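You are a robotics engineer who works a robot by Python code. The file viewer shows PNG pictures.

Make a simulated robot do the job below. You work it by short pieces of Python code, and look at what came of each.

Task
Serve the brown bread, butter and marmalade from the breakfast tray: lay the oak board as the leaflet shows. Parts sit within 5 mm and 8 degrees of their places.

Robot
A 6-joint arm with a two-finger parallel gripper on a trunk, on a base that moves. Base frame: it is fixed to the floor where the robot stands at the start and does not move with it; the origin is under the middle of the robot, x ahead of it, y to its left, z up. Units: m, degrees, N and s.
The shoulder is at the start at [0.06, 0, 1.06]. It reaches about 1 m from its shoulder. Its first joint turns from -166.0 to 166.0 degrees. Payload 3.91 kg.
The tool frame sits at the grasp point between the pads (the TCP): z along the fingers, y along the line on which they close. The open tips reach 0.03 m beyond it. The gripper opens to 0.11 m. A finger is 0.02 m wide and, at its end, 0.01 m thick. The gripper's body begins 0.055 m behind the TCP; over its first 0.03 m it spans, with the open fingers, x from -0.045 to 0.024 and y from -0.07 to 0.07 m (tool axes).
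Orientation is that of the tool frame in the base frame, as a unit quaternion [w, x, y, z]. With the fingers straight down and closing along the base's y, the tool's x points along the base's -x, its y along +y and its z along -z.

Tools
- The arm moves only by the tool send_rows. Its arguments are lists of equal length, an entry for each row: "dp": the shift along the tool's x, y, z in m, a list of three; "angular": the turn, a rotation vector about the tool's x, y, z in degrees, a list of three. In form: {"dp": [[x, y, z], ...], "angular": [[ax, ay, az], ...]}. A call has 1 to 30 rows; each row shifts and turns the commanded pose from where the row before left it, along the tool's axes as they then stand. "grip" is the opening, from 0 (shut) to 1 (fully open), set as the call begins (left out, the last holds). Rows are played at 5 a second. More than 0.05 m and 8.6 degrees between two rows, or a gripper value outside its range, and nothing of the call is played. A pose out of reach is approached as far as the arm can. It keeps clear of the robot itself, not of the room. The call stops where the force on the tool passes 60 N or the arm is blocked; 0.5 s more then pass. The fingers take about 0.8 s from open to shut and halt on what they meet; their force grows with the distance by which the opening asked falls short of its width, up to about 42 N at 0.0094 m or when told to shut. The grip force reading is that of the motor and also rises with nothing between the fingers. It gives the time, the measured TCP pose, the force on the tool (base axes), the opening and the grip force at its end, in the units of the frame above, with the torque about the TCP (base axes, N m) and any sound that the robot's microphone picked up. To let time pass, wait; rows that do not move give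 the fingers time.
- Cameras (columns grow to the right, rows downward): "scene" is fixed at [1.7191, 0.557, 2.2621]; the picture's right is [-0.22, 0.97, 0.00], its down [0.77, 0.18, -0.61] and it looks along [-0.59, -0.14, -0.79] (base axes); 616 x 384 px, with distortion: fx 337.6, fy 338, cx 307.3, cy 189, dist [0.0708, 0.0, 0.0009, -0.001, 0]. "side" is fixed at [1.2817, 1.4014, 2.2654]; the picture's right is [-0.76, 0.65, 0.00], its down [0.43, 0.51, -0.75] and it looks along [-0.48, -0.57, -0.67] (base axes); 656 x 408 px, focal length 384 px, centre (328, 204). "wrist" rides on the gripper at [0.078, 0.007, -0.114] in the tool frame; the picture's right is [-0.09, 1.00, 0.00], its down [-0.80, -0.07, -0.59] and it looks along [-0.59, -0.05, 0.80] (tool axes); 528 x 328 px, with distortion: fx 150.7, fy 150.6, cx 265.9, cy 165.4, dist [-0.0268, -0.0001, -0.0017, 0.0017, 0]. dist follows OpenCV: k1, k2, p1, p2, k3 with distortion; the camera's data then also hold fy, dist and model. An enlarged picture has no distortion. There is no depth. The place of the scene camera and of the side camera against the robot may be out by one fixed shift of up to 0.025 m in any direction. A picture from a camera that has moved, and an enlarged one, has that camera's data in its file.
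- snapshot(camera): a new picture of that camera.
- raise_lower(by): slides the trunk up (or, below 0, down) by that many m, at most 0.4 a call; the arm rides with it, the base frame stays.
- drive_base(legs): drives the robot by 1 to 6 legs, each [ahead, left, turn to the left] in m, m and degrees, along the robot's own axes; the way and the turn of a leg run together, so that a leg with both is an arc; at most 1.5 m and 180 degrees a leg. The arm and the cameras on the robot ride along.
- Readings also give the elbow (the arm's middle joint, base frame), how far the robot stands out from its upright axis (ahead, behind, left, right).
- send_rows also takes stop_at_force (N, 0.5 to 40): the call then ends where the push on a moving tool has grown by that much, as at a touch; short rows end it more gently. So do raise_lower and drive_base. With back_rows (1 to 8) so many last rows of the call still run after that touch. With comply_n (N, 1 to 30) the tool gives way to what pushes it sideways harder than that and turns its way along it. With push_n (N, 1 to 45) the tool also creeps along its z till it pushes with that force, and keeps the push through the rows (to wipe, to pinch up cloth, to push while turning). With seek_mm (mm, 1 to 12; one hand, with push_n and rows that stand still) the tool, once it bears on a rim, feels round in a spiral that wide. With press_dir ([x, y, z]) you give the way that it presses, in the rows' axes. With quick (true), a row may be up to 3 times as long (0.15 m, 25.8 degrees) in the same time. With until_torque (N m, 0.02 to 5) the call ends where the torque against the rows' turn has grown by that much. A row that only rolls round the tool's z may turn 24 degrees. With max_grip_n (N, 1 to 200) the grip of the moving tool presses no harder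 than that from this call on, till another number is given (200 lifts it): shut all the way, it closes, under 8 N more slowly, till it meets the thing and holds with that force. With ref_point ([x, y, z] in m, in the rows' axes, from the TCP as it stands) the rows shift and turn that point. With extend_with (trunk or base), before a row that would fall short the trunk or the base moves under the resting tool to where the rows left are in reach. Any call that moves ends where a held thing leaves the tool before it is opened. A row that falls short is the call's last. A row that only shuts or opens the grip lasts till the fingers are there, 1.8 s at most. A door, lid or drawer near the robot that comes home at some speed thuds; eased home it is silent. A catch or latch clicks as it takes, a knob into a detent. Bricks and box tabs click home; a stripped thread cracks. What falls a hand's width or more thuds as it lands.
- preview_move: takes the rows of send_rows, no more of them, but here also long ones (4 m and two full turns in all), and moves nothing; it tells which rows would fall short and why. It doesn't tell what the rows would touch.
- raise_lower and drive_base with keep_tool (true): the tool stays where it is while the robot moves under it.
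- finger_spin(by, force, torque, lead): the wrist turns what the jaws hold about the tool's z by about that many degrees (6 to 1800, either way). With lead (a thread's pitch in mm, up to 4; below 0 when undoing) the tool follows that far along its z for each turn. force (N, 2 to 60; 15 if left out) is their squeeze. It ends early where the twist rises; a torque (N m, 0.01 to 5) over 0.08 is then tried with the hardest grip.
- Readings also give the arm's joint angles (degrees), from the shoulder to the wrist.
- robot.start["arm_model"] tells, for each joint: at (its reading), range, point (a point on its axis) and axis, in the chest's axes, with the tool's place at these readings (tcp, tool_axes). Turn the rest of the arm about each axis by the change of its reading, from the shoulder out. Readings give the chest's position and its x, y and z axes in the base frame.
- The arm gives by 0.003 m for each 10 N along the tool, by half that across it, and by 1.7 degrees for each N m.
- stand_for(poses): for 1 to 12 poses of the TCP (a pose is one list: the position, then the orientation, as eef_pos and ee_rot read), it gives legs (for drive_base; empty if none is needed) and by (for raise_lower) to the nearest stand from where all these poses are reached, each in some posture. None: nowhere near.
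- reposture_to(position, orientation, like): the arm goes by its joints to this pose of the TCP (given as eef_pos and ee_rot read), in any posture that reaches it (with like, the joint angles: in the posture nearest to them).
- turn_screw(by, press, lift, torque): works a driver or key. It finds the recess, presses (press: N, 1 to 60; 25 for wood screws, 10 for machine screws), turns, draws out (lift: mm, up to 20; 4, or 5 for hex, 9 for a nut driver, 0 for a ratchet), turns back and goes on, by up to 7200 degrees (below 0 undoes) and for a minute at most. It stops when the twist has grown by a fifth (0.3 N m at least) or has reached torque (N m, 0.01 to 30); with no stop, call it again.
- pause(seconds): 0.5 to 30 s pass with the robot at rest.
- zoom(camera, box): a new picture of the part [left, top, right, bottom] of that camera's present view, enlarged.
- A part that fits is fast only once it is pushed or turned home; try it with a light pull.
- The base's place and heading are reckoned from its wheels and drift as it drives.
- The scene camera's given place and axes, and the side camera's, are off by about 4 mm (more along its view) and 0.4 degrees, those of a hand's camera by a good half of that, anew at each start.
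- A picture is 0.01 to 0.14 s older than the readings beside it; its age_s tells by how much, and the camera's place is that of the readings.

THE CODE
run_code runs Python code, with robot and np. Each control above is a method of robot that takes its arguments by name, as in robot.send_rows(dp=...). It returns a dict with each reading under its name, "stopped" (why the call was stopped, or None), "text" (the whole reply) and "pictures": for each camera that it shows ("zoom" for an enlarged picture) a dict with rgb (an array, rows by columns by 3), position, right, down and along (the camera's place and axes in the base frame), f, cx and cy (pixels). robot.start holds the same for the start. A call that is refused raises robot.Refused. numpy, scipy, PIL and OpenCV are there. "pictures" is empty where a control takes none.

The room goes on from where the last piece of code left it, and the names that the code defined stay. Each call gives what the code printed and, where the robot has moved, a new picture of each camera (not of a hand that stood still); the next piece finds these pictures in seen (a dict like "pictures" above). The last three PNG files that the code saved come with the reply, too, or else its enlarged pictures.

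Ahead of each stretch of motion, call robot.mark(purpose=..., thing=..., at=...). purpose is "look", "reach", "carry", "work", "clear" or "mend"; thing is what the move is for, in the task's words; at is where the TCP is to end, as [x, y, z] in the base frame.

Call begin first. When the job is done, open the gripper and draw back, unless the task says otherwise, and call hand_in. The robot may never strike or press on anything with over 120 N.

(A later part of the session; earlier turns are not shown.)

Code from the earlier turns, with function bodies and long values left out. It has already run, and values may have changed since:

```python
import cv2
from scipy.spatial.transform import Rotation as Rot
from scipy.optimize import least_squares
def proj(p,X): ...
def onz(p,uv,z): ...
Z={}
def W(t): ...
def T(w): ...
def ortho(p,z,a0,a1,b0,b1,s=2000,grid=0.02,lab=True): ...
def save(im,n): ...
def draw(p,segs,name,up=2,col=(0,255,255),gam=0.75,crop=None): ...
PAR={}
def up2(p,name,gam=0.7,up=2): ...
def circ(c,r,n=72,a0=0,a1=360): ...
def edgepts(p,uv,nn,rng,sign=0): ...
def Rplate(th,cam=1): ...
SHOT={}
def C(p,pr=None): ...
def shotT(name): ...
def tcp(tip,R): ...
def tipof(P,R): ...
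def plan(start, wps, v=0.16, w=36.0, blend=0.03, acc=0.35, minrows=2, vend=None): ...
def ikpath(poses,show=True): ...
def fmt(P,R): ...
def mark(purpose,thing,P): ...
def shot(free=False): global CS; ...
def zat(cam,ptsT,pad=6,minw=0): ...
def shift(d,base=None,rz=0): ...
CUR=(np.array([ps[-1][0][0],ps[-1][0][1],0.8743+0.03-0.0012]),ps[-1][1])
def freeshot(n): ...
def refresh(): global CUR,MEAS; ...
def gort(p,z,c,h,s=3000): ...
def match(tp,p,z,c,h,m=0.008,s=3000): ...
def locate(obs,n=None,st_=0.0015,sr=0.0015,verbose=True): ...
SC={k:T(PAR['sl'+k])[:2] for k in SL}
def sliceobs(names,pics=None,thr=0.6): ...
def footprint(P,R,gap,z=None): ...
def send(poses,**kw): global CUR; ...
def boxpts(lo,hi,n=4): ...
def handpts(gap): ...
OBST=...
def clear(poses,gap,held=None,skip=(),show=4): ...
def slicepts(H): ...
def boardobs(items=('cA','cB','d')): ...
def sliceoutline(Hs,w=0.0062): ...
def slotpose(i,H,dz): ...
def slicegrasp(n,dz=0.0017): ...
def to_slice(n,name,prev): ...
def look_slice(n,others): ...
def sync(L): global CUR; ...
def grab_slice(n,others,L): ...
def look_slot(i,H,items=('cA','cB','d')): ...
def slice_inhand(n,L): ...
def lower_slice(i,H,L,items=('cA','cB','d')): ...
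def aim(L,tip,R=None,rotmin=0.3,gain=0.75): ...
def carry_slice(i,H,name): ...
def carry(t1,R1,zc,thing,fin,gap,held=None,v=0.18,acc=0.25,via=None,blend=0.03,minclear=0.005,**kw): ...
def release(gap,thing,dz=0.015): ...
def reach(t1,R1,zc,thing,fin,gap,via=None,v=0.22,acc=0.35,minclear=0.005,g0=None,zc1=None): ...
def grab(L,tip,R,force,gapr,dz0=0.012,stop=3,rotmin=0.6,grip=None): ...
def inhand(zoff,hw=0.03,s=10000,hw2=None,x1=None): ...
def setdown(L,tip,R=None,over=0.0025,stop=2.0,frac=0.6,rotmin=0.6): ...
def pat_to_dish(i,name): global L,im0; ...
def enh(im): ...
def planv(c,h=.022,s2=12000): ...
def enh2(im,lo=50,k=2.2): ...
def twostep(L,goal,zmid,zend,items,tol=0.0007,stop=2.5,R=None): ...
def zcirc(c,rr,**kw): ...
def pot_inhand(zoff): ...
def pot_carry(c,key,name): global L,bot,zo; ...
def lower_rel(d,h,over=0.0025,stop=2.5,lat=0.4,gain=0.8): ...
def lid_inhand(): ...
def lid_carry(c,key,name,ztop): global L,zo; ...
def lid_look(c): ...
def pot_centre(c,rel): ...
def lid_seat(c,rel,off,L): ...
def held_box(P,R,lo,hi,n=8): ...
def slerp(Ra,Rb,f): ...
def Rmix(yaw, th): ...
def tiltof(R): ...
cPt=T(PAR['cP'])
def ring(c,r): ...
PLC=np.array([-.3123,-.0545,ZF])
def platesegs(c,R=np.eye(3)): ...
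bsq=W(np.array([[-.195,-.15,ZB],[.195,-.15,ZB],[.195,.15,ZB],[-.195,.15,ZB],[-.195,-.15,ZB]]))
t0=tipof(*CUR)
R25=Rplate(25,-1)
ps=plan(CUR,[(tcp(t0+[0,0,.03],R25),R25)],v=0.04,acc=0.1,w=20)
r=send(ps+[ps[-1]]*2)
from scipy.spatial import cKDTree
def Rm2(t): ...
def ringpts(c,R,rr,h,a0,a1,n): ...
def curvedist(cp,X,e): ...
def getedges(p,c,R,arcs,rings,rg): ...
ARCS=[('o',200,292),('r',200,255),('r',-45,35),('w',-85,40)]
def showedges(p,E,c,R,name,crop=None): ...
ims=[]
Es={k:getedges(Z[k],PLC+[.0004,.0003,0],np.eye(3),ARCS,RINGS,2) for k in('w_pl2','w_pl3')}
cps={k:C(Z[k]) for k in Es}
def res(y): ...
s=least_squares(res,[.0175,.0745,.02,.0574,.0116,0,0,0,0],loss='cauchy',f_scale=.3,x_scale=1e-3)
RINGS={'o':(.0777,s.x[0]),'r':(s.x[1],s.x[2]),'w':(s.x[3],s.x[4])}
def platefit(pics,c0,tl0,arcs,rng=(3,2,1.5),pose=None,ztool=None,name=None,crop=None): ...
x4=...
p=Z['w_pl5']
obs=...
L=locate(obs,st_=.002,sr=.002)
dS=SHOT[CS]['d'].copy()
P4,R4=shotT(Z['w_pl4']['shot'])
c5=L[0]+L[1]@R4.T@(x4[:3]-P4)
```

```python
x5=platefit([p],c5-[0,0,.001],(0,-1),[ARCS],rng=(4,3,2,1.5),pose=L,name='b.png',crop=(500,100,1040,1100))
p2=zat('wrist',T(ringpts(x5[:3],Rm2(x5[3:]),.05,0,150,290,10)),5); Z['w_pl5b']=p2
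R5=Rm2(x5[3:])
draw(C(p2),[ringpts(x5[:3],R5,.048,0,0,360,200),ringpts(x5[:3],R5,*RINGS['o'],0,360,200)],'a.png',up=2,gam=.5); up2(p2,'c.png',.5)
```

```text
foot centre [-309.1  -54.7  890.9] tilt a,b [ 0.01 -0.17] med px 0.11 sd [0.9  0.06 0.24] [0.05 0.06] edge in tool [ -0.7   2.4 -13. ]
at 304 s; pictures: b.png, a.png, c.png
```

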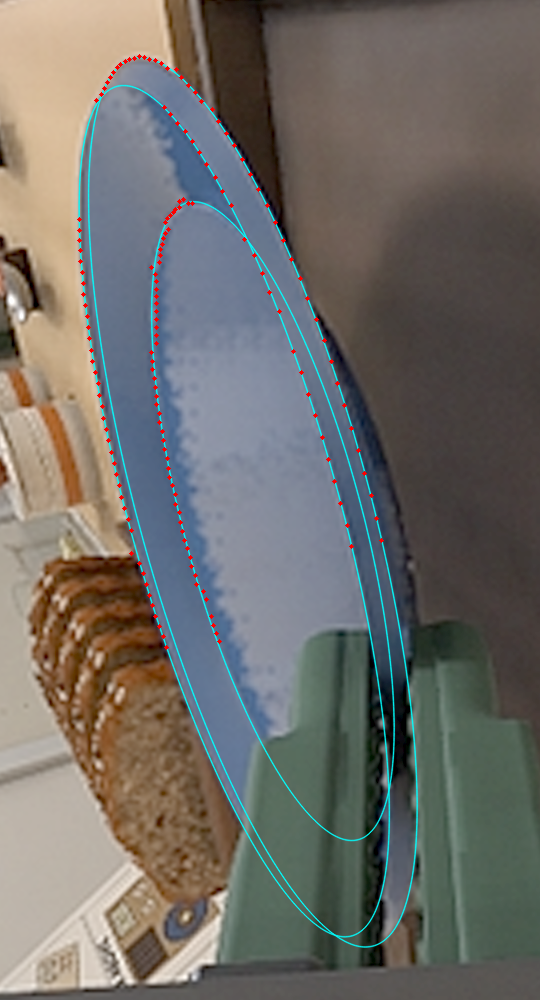

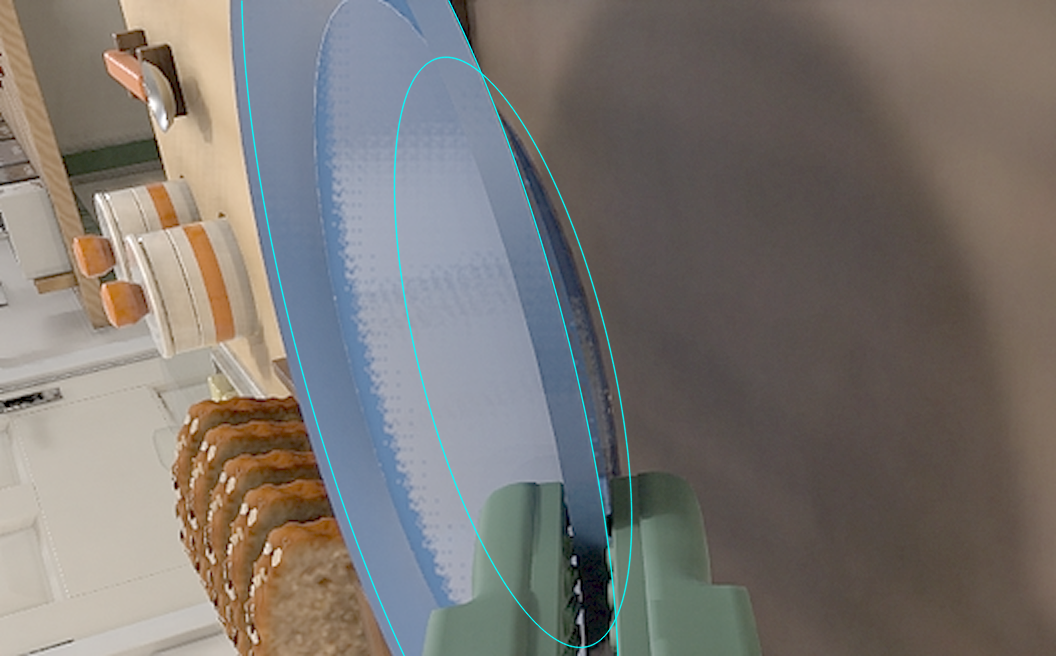

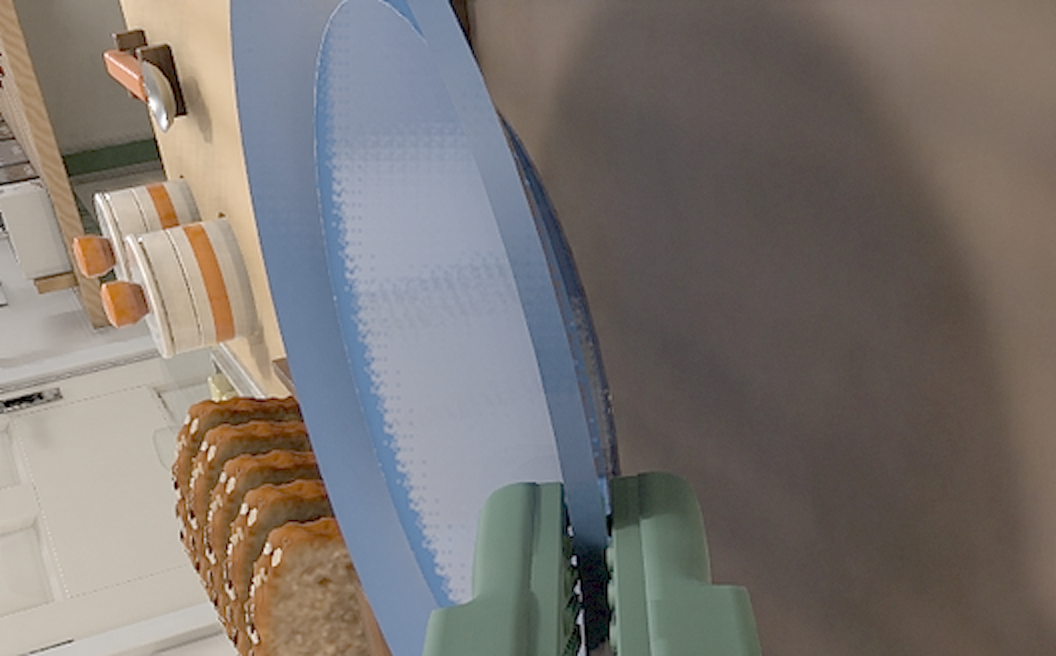

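```python
for h in (0,.001):
    RINGS['f']=(.045,h); E=getedges(p2,x5[:3],R5,[('f',208,250)],RINGS,7)
    e=E[0][3]; X=T(onz(C(p2),e,x5[2]+h)); print(h,(np.linalg.norm(X[:,:2]-x5[:2],axis=1)*1000).round(1))
RINGS.pop('f')
pl_in=L[1].T@(x5[:3]-L[0]); plR=L[1].T@R5; print(pl_in)
hp=np.vstack([(T(ringpts(x5[:3],R5,rr,h,0,350,36))-L[0])@L[1] for rr,h in((.0777,.0175),(.0745,.0204),(.048,0),(.058,.007))])
bias=tipof(*L)-tipof(*CUR); print('bias',bias, 'th err',tiltof(L[1])[0]-tiltof(CUR[1])[0])
RQ=Rplate(26.5,-1); RQa=Rplate(26.92,-1)
def tip_for(foot,R): return np.array(foot)-R@pl_in+R@[0,0,.03]
tq=tip_for([cPt[0],cPt[1],.8632+.0013],RQa); print(tq)
hovq=tq+[0,0,.011]-bias
t0=tipof(*CUR)
w=[(tcp([hovq[0]-.02,hovq[1],t0[2]+.002],RQ),RQ),(tcp(hovq,RQ),RQ)]
ps=plan(CUR,w,v=0.12,acc=0.15,w=20,blend=0.015); ikpath(ps); clear(ps,.004,hp,show=8)
```

```text
0 [45.1 45.1 45.1 45.  45.1 45.3 45.  45.  45.1 45.3 41.4 45.4 45.3 41.6
 42.1 42.7 43.3 43.8]
0.001 [47.4 47.5 47.5 41.4 41.4 47.5 41.7 42.  42.3 47.4 42.7 41.1 41.8 42.2
 42.8 43.4 43.8 44.3 44.9 45.6]
[-0.00072499 -0.01544529  0.09465896]
bias [-0.00174745 -0.0013404  -0.00071348] th err 0.4157676072514995
[-0.16424036 -0.06030142  0.88000246]
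rows 13 end q [ -1.  54. 119. -87.  64.  83.] margin [129.  63.  32.  77.  40.  89.] max step [4. 1. 2. 4. 2. 1.]
clear [(('held', 'board'), 7.7, 12), (('tips', 'board'), 12.7, 12), (('held', 'in0'), 16.3, 7), (('held', 'in1'), 17.3, 8), (('held', 'in2'), 17.5, 12), (('body', 'tray'), 18.1, 12), (('held', 'in3'), 20.3, 12), (('fing', 'board'), 20.3, 12)]
at 304 s; pictures: none, as the robot has not moved
```

```python
mark('carry','plate',tcp(tq,RQa))
r=send(ps+[ps[-1]]); print(r['ft_force'],r['ft_torque'])
shot(); SHOT[CS]['d']=dS; L=shotT(CS); print(fmt(*L),tiltof(L[1]))
p=zat('wrist',[[-.24,-.054,.857],[-.225,-.15,.857],[-.18,0.03,.92],[.2,-.15,.87],[0,.1,.93],[-.1,-.14,.90]],4); Z['w_pl6']=p
c6=L[0]+L[1]@pl_in
draw(C(p),[ringpts(c6,L[1]@plR,*RINGS['o'],0,360,200),circ(cPt,.0495,90,0,360),bsq],'a.png',up=3); up2(p,'b.png',.6,up=3)
zsc6=zat('scene',[[-.2,-.155,.868],[0,-.155,.868],[-.2,.04,.9],[0,.04,.9]],2)
draw(C(zsc6),[ringpts(c6,L[1]@plR,*RINGS['o'],0,360,200),circ(cPt,.0495,90,0,360),bsq],'c.png',up=2)
```

```text
t 307.7 tip [-163.   -59.1  891.2]  yaw 179.75 tilt(a,b) 63.62 -0.08 | err [-0.5 -0.2 -0.5] [ 0.08 -0.12 -0.08] | F [-0.3 -0.1 -3.3] gap 0.004 gf 42.0 q [-1.0, 54.2, 0.0, 119.6, -86.6, 63.8, 83.1] None []
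[0.3, 0.1, -3.3] [0.03, -0.25, 0.0]
tip [-164.9  -60.8  890.7]  yaw 179.78 tilt(a,b) 63.60 0.07 (np.float64(26.401095690763253), np.float64(0.032476352419773744), np.float64(-0.10059987438897224))
at 308 s; pictures: scene, wrist, side, a.png, b.png, c.png
```

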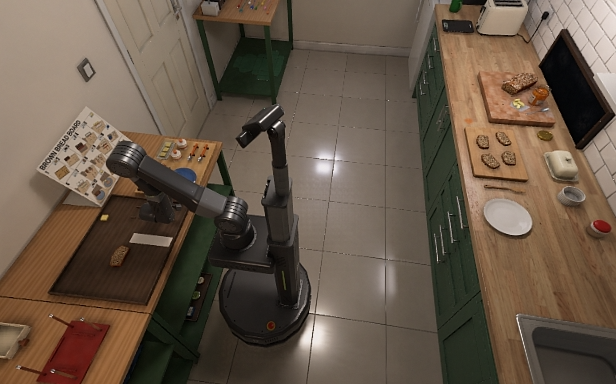

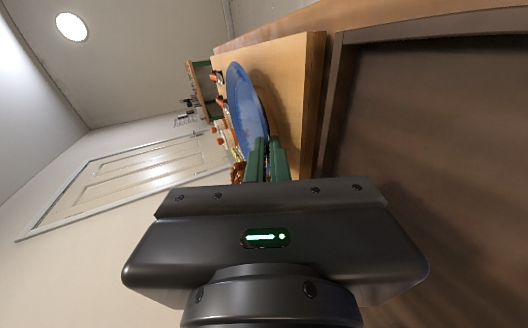

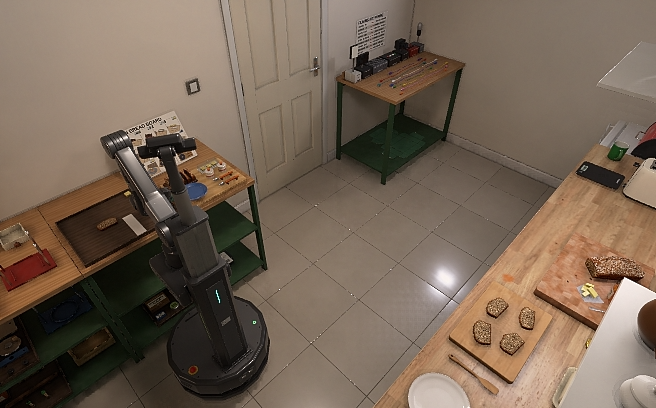

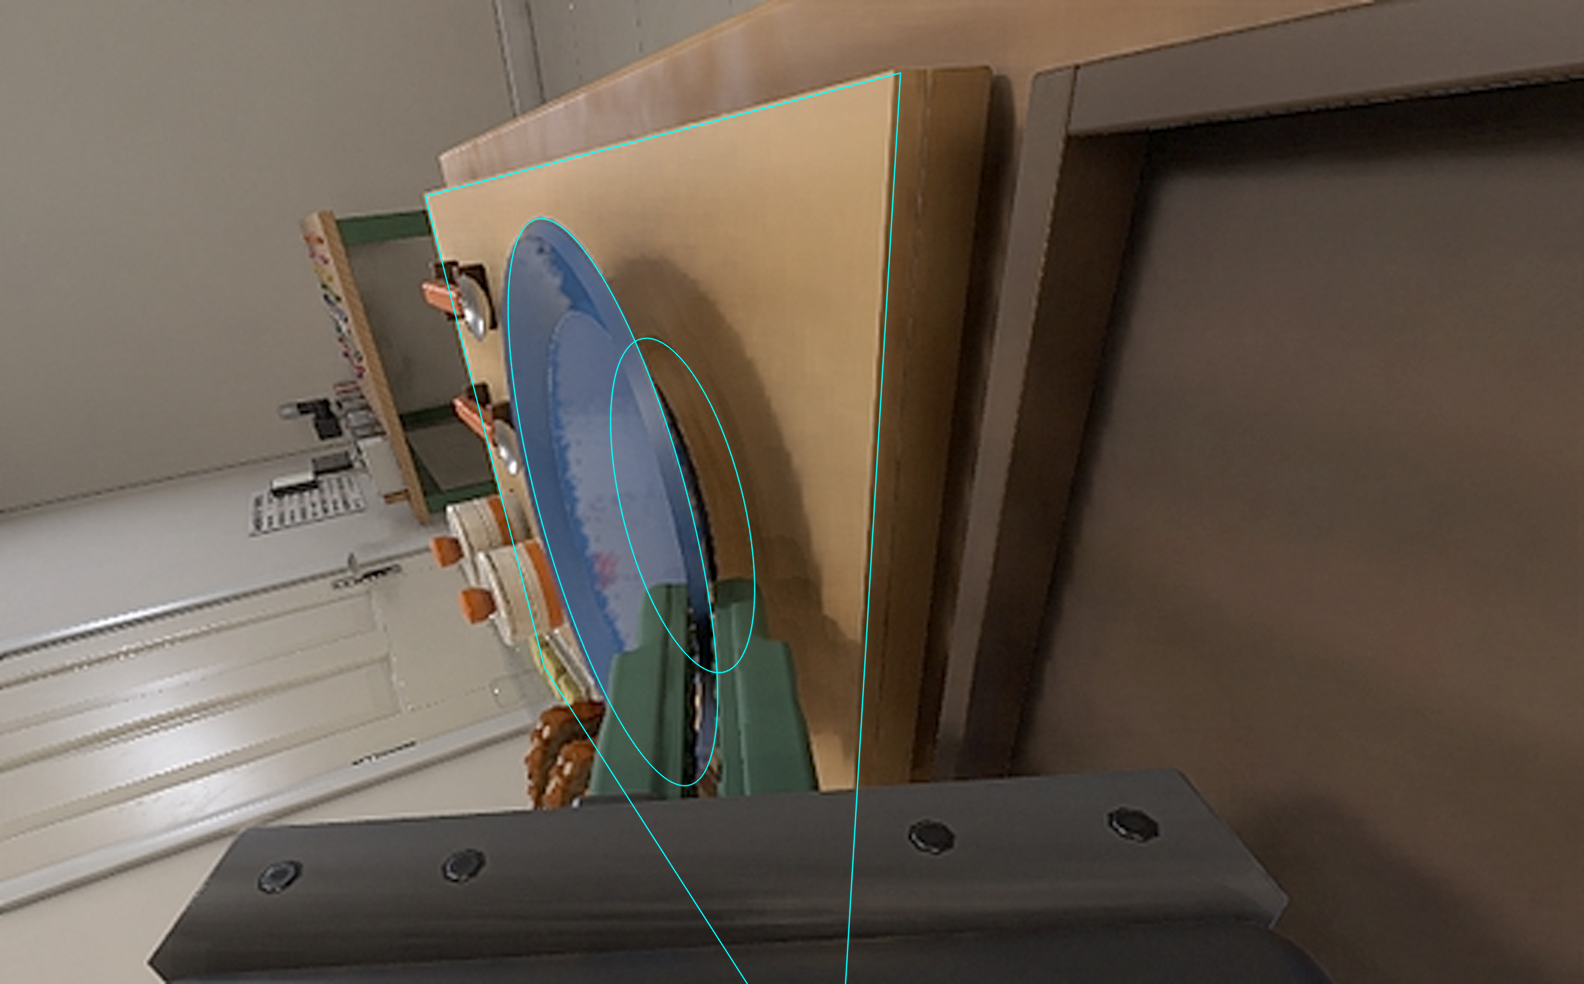

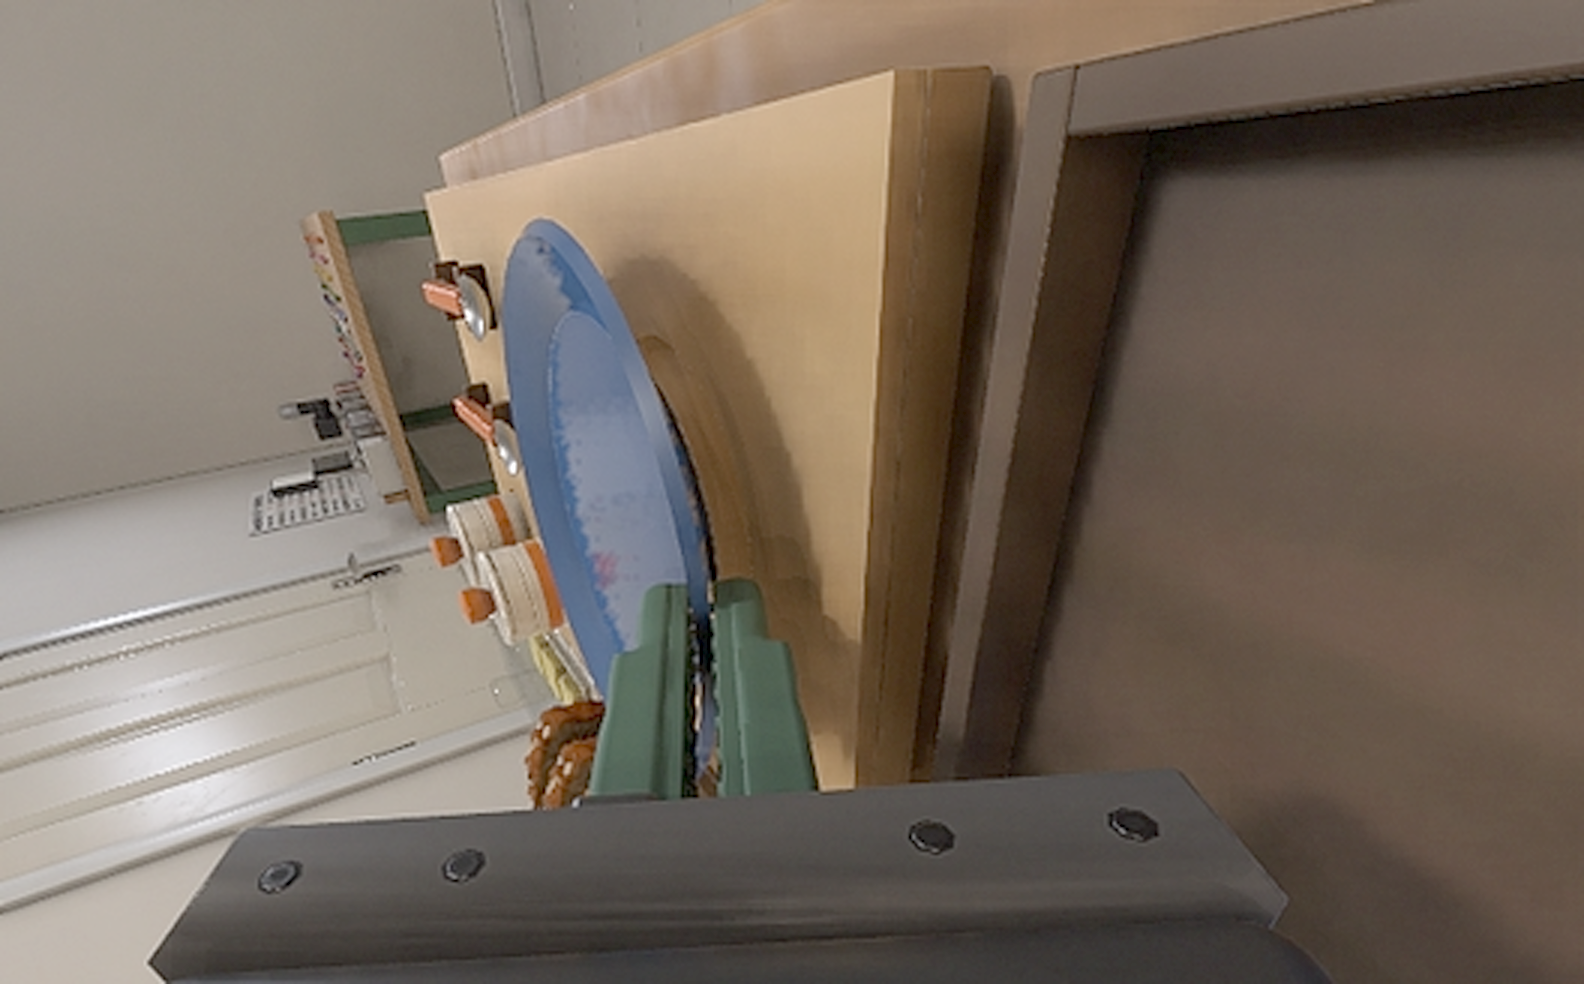

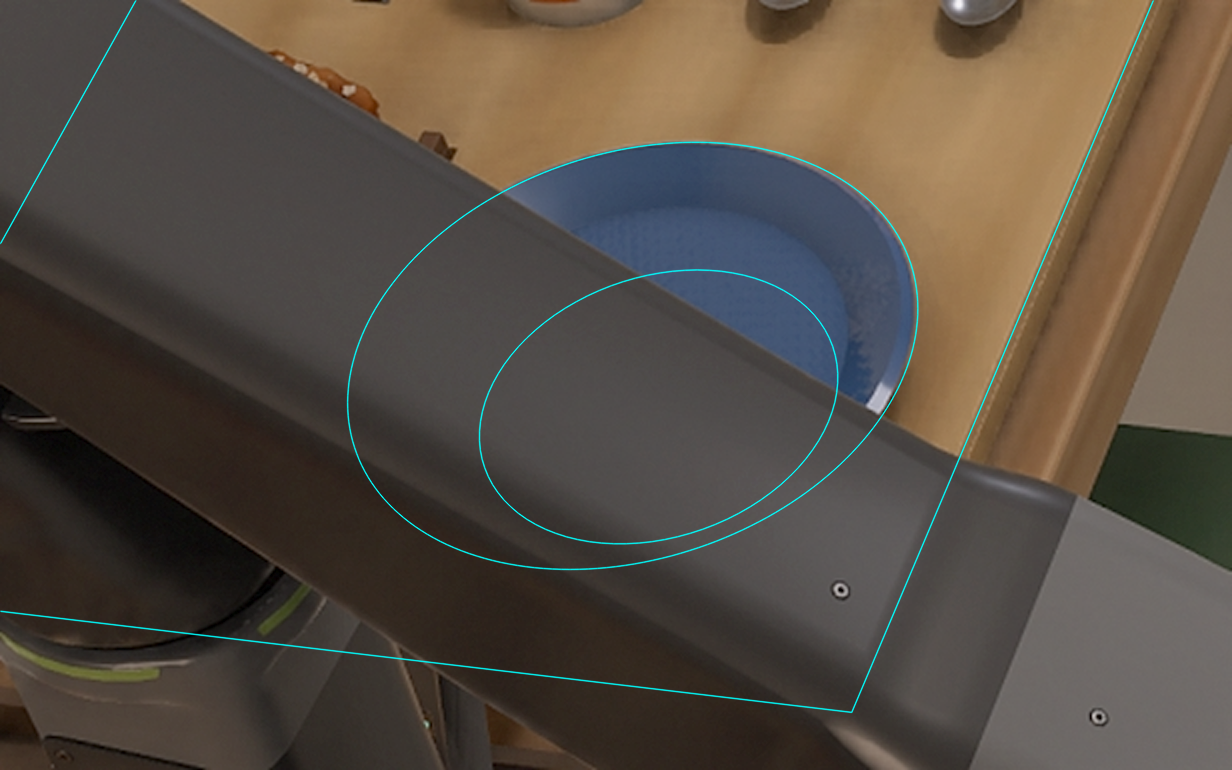

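```python
obs=[(p,np.array(u)/3.,PAR[k],.5) for k,u in (('bFL',(893.5,70)),('bFR',(425,193)))]
obs.append((p,np.array((857,780))/3.,None,1)); obs.pop()
L=locate(obs,st_=.001,sr=.002); dS=SHOT[CS]['d'].copy(); print(tiltof(L[1]))
c6=L[0]+L[1]@pl_in; rv=np.degrees(Rot.from_matrix(L[1]@plR).as_rotvec()); print(c6,rv)
x6=platefit([p],c6,rv[:2],[ARCS],pose=L)
zsi6=zat('side',[[-.2,-.155,.868],[0,-.155,.868],[-.2,.04,.9],[0,.04,.9]],2)
x6s=platefit([p,zsc6,zsi6],c6,rv[:2],[ARCS,[('o',-85,20),('w',-70,10)],[('o',-130,0),('w',-90,20)]],pose=L)
draw(C(zsi6),[ringpts(x6s[:3],Rm2(x6s[3:]),*RINGS[k],0,360,200) for k in 'ow']+[circ(cPt,.0495,90,0,360),bsq],'c.png',up=2)
draw(C(p),[ringpts(x6s[:3],Rm2(x6s[3:]),*RINGS[k],0,360,200) for k in 'ow']+[circ(cPt,.0495,90,0,360),bsq],'a.png',up=3,crop=(400,40,1100,820))
print('to go',((cPt-x6[:3])*1000).round(1),((cPt-x6s[:3])*1000).round(1))
```

```text
located tip [-165.1  -59.9  890.2]  yaw 179.80 tilt(a,b) 63.65 0.13 moved [-2.  -0.8 -1.2] rms 0.58 sd [1.4 0.2 1.1 2.  1.8 2.1] 2
(np.float64(26.348124478561882), np.float64(0.06335650463429487), np.float64(-0.10480516267026342))
[-0.1003377  -0.05910732  0.87531014] [-0.04883202  0.76250401  0.08462314]
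foot centre [-99.  -59.1 874.8] tilt a,b [-0.13  0.72] med px 0.1 sd [0.75 0.06 0.21] [0.07 0.05] edge in tool [ -0.8   2.3 -11.5]
foot centre [-100.3  -59.1  875.1] tilt a,b [-0.32  0.68] med px 0.29 sd [0.07 0.05 0.06] [0.06 0.03] edge in tool [ -0.9   2.6 -12.8]
to go [-0.6 -0.4 -6.6] [ 0.7 -0.5 -6.9]
at 308 s; pictures: c.png, a.png
```

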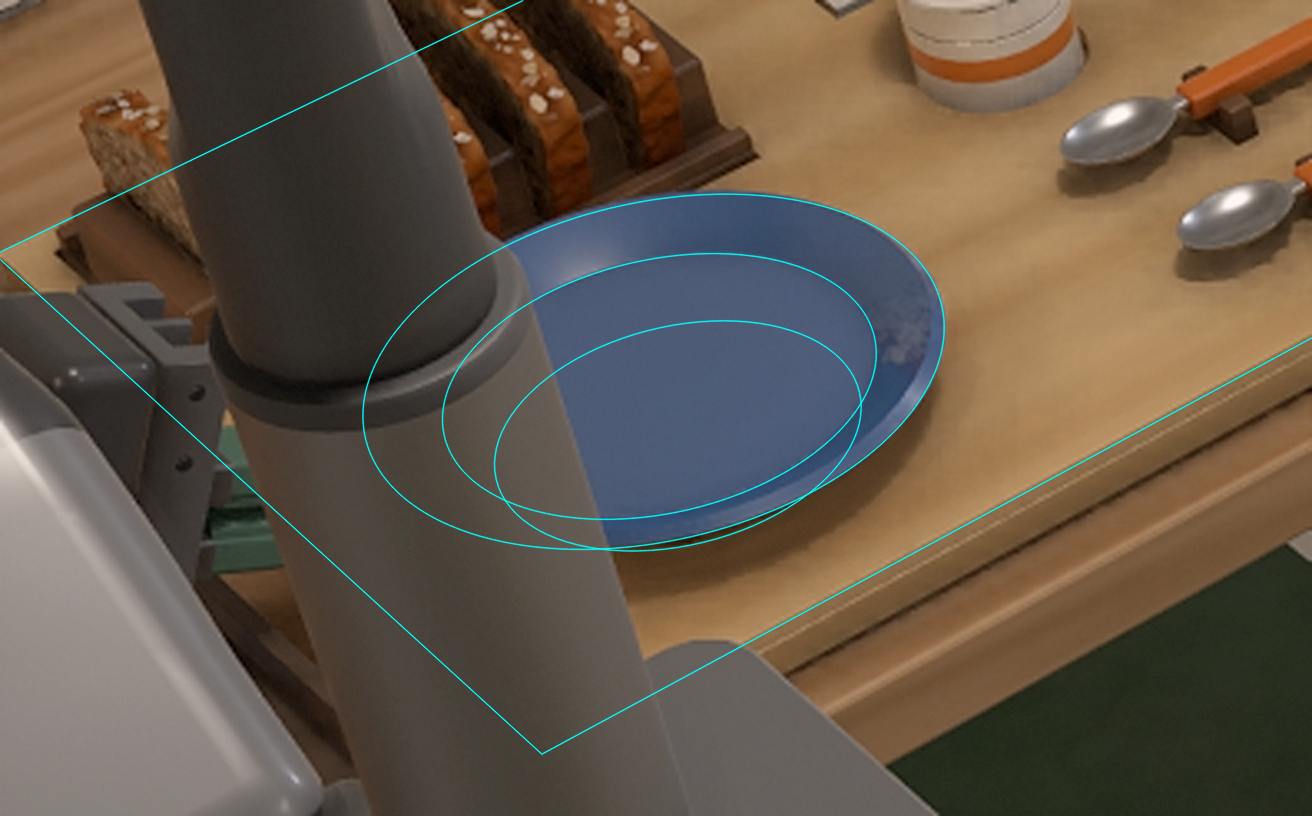

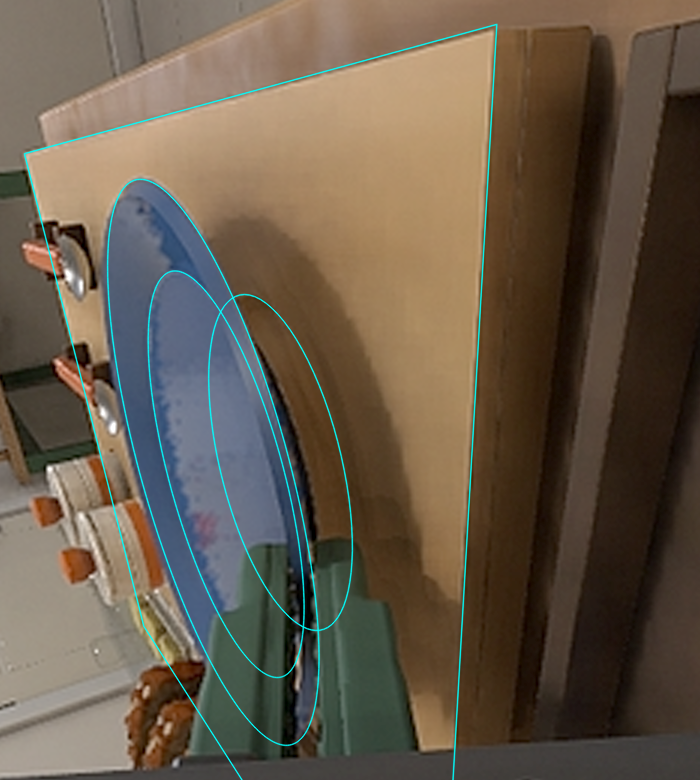

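```python
r=send(plan(CUR,[shift([.0005,-.0004,-.005]),shift([.0005,-.0004,-.0135])],v=0.012,acc=0.1,blend=0.0015),stop_at_force=2.0); print(r['ft_force'],r['ft_torque'])
shot(); SHOT[CS]['d']=dS; L=shotT(CS); print(fmt(*L),tiltof(L[1]))
p=zat('wrist',[[-.24,-.054,.857],[-.225,-.15,.857],[-.18,0.03,.92],[.2,-.15,.87],[0,.1,.93],[-.1,-.14,.90]],4); Z['w_pl7']=p
c7=L[0]+L[1]@pl_in; rv=np.degrees(Rot.from_matrix(L[1]@plR).as_rotvec()); print(c7,rv)
zsc7=zat('scene',[[-.2,-.155,.868],[0,-.155,.868],[-.2,.04,.9],[0,.04,.9]],2)
zsi7=zat('side',[[-.2,-.155,.868],[0,-.155,.868],[-.2,.04,.9],[0,.04,.9]],2)
x7=platefit([p],c7,rv[:2],[ARCS],pose=L)
x7s=platefit([p,zsc7,zsi7],c7,rv[:2],[ARCS,[('o',-85,20),('w',-70,10)],[('o',-130,0),('w',-90,20)]],pose=L)
draw(C(p),[ringpts(x7s[:3],Rm2(x7s[3:]),*RINGS[k],0,360,200) for k in 'ow']+[circ(cPt,.0495,90,0,360),bsq],'a.png',up=3,crop=(300,0,1200,900))
p2=zat('wrist',[[-.2,-.06,.89],[-.15,-.1,.868],[-.17,-.03,.88],[-.2,-.08,.868]],4); up2(p2,'b.png',.5)
```

```text
t 309.5 tip [-163.1  -58.8  881.4]  yaw -179.86 tilt(a,b) 63.21 0.23 | err [-1.1  0.6  3.2] [-0.01  0.29  0.12] | F [-0.4  0.8  0.2] gap 0.004 gf 42.2 q [-0.7, 55.5, 0.0, 119.4, -87.4, 63.4, 84.3] stopped in row 7: the force on the tool changed by as much as was asked; the commanded pose now lies on the row's line, as far along as the tool got ["stopped in row 7: the force on the tool changed by as much as was asked; the commanded pose now lies on the row's line, as far along as the tool got"]
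[0.5, -0.7, 0.2] [0.0, -0.24, -0.02]
tip [-165.3  -59.8  880.1]  yaw -179.92 tilt(a,b) 63.20 0.34 (np.float64(26.795895659217937), np.float64(0.16938170931546204), np.float64(-0.034811577131956886))
[-0.10065568 -0.05888466  0.86472215] [-0.12006976  1.2101247   0.22523945]
foot centre [-99.6 -58.8 864.3] tilt a,b [-0.18  1.19] med px 0.11 sd [0.95 0.08 0.27] [0.08 0.06] edge in tool [ -1.1   2.3 -11.8]
foot centre [-99.4 -58.6 864.1] tilt a,b [-0.51  0.99] med px 0.3 sd [0.06 0.06 0.07] [0.07 0.04] edge in tool [ -1.4   2.6 -11.5]
at 310 s; pictures: scene, wrist, side, a.png, b.png
```

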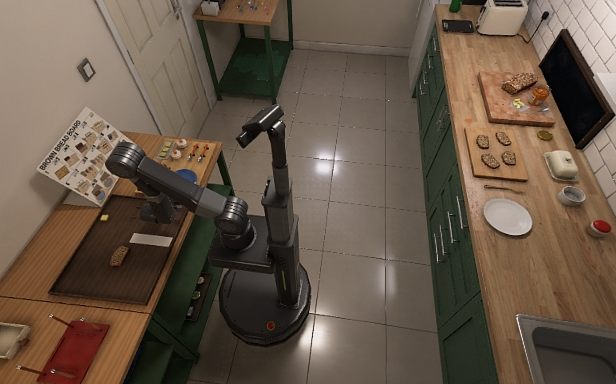

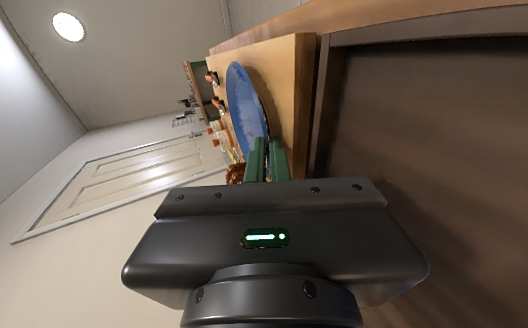

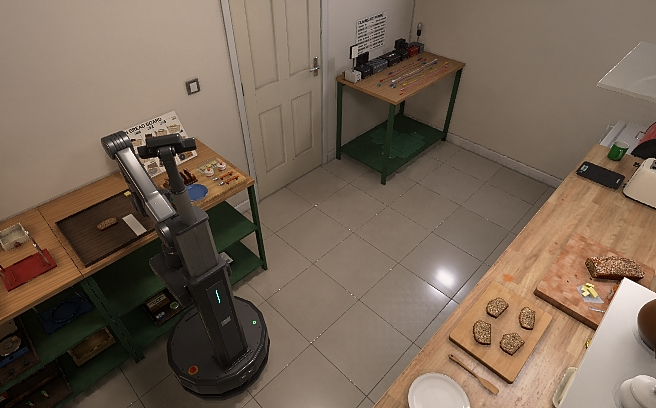

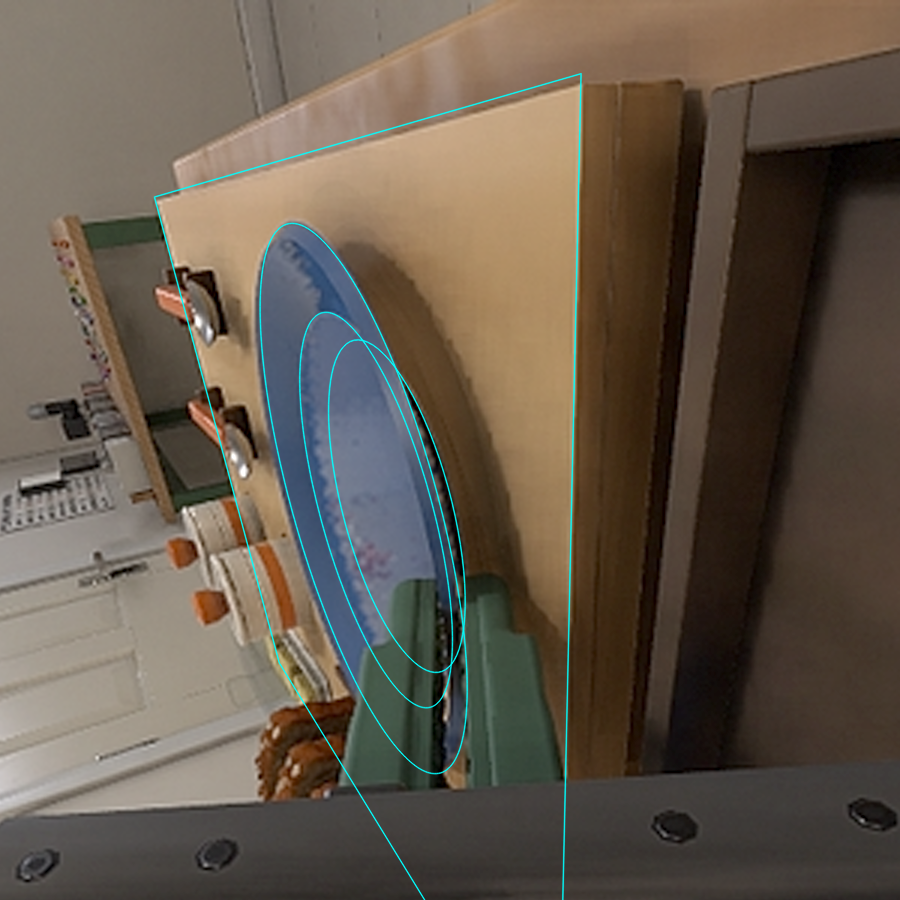

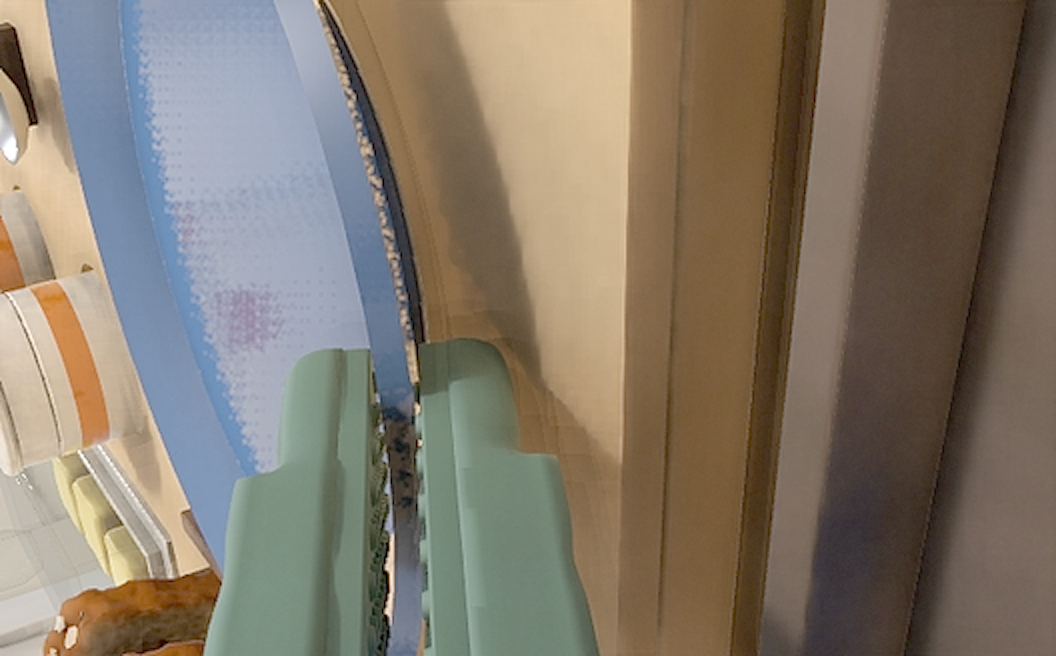

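```python
e=shift([-.024,0,.0085]); mark('clear','plate',e[0])
up=shift([0.0003,0,.0016])
r=send([up,up],grip=.0087/.11); print(r['ft_torque'])
r=send(plan(CUR,[e],v=0.02,acc=0.08),stop_at_force=4)
shot(); SHOT[CS]['d']=dS; L=shotT(CS); print(fmt(*L),tiltof(L[1]))
p=zat('wrist',[[-.24,-.054,.857],[-.225,-.15,.857],[-.18,0.03,.92],[.2,-.15,.87],[0,.1,.93],[-.1,-.14,.90]],4); Z['w_pl8']=p
zsc8=zat('scene',[[-.2,-.155,.868],[0,-.155,.868],[-.2,.04,.9],[0,.04,.9]],2)
zsi8=zat('side',[[-.2,-.155,.868],[0,-.155,.868],[-.2,.04,.9],[0,.04,.9]],2)
c8=np.array([cPt[0],cPt[1],.8632])
x8=platefit([p],c8,(0,0),[ARCS],rng=(4,3,2,1.5),pose=L)
x8s=platefit([zsc8,zsi8],c8,(0,0),[[('o',-85,20),('w',-70,10)],[('o',-130,0),('w',-90,20)]],rng=(5,3,2,1.5),pose=L)
draw(C(p),[ringpts(x8[:3],Rm2(x8[3:]),*RINGS[k],0,360,200) for k in 'ow']+[circ(cPt,.0495,90,0,360),bsq],'a.png',up=3,crop=(300,0,1200,900))
draw(C(zsi8),[ringpts(c8,np.eye(3),*RINGS[k],0,360,200) for k in 'ow']+[bsq],'c.png',up=2)
```

```text
t 310.3 tip [-162.1  -60.2  884.1]  yaw -179.75 tilt(a,b) 63.27 0.06 | err [-0.4 -0.8  0.8] [-0.09  0.23  0.08] | F [ 1.6 -0.3  1.5] gap 0.0085 gf 0.1 q [-0.6, 55.2, 0.0, 119.4, -87.3, 63.4, 84.0] None []
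[0.0, 0.03, -0.06]
t 312.2 tip [-186.8  -58.7  888.7]  yaw -179.67 tilt(a,b) 63.20 -0.08 | err [-0.8  0.6 -1.4] [-0.15  0.3   0.04] | F [-0.6 -0.3 -0.1] gap 0.0086 gf 0.1 q [-5.2, 54.2, 0.0, 119.5, -82.3, 63.9, 83.0] None []
tip [-188.3  -59.9  888.2]  yaw -179.72 tilt(a,b) 63.20 0.01 (np.float64(26.804408074332315), np.float64(0.0029980871578965634), np.float64(0.1097931319462377))
foot centre [-97.3 -58.2 861. ] tilt a,b [-0.05 -0.12] med px 0.1 sd [1.01 0.09 0.31] [0.07 0.07] edge in tool [-1.7  3.  16.3]
foot centre [-100.5  -59.3  863. ] tilt a,b [0.24 0.38] med px 0.3 sd [0.1 0.1 0.2] [0.13 0.09] edge in tool [-0.5  1.9 12.4]
at 312 s; pictures: scene, wrist, side, a.png, c.png
```

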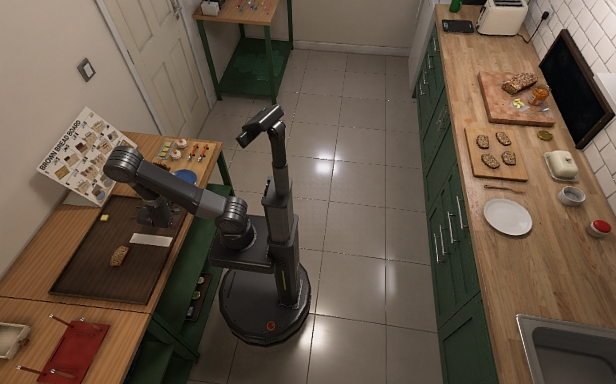

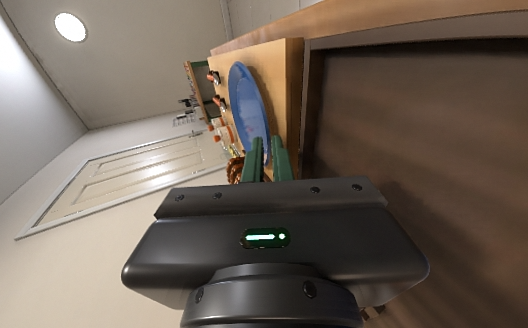

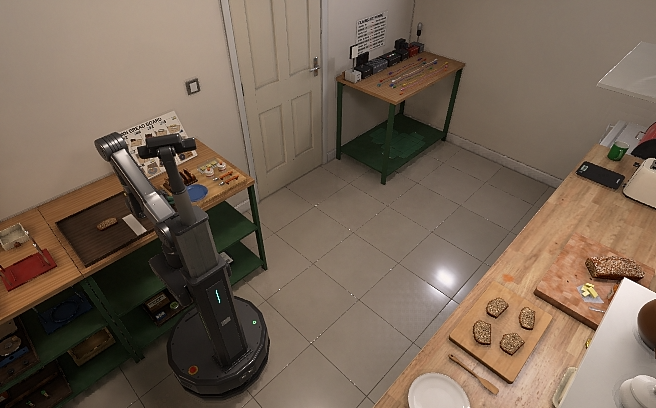

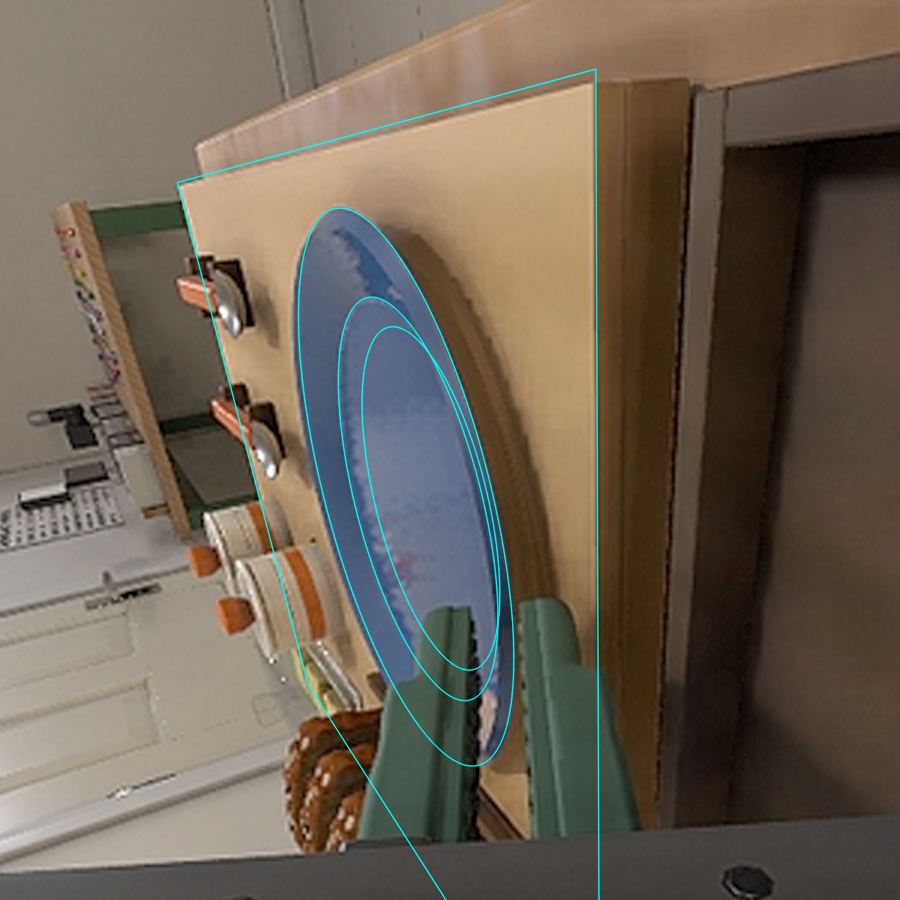

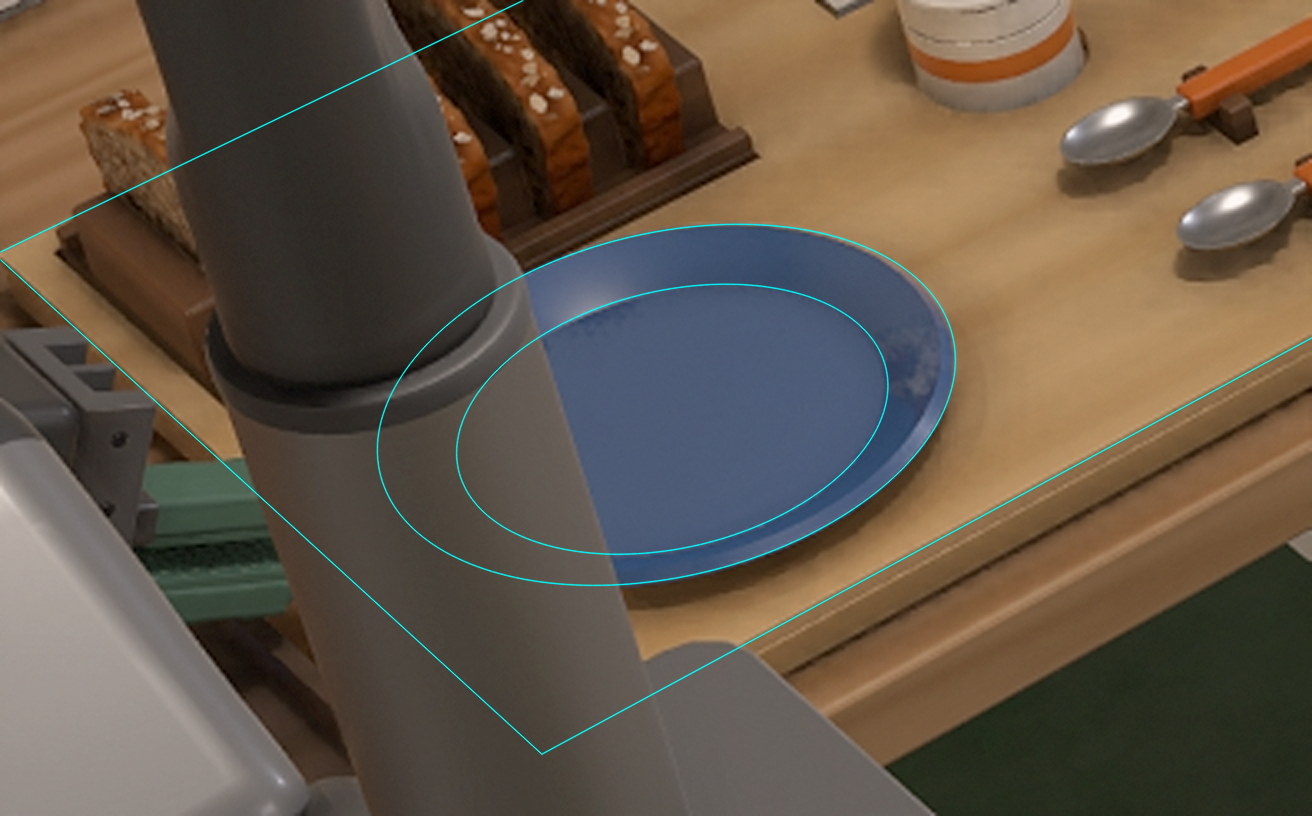

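```python
OBST['plateB']=(cPt[0]-.078,cPt[0]+.078,cPt[1]-.078,cPt[1]+.078,.884)
print(SC['BR'])
z=zat('scene',[[-.59,.02,.857],[-.475,.02,.857],[-.59,.1,.87],[-.475,.1,.87]],3); Z['sc_BR']=z
save(ortho(C(z),.8688,-.60,-.465,.015,.10,s=7000,grid=0.01),'a.png')
t0=tipof(*CUR); gs=np.array([-.5318,.0591,.8605])
w=[]
for a,b,z_,yw,th in ((-.215,-.056,.915,-90,31),(-.32,-.02,.935,-72,62),(-.45,.03,.935,-32,86),(gs[0],gs[1],.925,0,90),(gs[0],gs[1],.888,0,90)):
    R=Rmix(yw,th); w.append((tcp([a,b,z_],R),R))
ps=plan(CUR,w,v=0.2,acc=0.3,w=37,blend=0.025); Q=ikpath(ps); print(Q.round(0))
clear(ps[2:],.076,show=6); clear(ps[:4],.009,show=4)
```

```text
[-0.53209698  0.05855952]
rows 21 end q [-25.  46.  85.  -0.  49. -65.] margin [139.  64.  32.  82.  51.  89.] max step [ 2.  4.  3.  9.  4. 12.]
[[ -5.  54. 120. -82.  64.  83.]
 [ -6.  53. 120. -81.  64.  82.]
 [ -8.  51. 119. -78.  62.  79.]
 [-10.  47. 119. -73.  60.  73.]
 [-12.  43. 118. -67.  56.  64.]
 [-13.  41. 116. -59.  53.  53.]
 [-14.  38. 113. -51.  51.  42.]
 [-15.  36. 110. -42.  50.  31.]
 [-16.  35. 108. -35.  50.  20.]
 [-17.  35. 106. -30.  48.  11.]
 [-18.  35. 104. -26.  48.   2.]
 [-18.  35. 102. -20.  48.  -8.]
 [-19.  35.  99. -15.  49. -17.]
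 [-19.  36.  96. -10.  50. -27.]
 [-20.  37.  93.  -5.  51. -36.]
 [-21.  38.  91.  -4.  52. -43.]
 [-23.  39.  89.  -3.  52. -49.]
 [-24.  40.  87.  -2.  53. -56.]
 [-25.  42.  85.  -0.  53. -62.]
 [-25.  43.  85.  -0.  52. -65.]
 [-25.  45.  85.  -0.  50. -65.]
 [-25.  46.  85.  -0.  49. -65.]]
clear [(('tips', 'tray'), 18.1, 0), (('tips', 'wallR'), 18.9, 0), (('tips', 'slBR'), 19.4, 18), (('tips', 'table'), 24.1, 0), (('fing', 'tray'), 28.8, 0), (('fing', 'table'), 34.8, 0)]
clear [(('tips', 'board'), 12.8, 0), (('tips', 'plateB'), 15.4, 0), (('fing', 'wallR'), 17.9, 0), (('tips', 'wallR'), 19.7, 0)]
at 312 s; pictures: a.png
```

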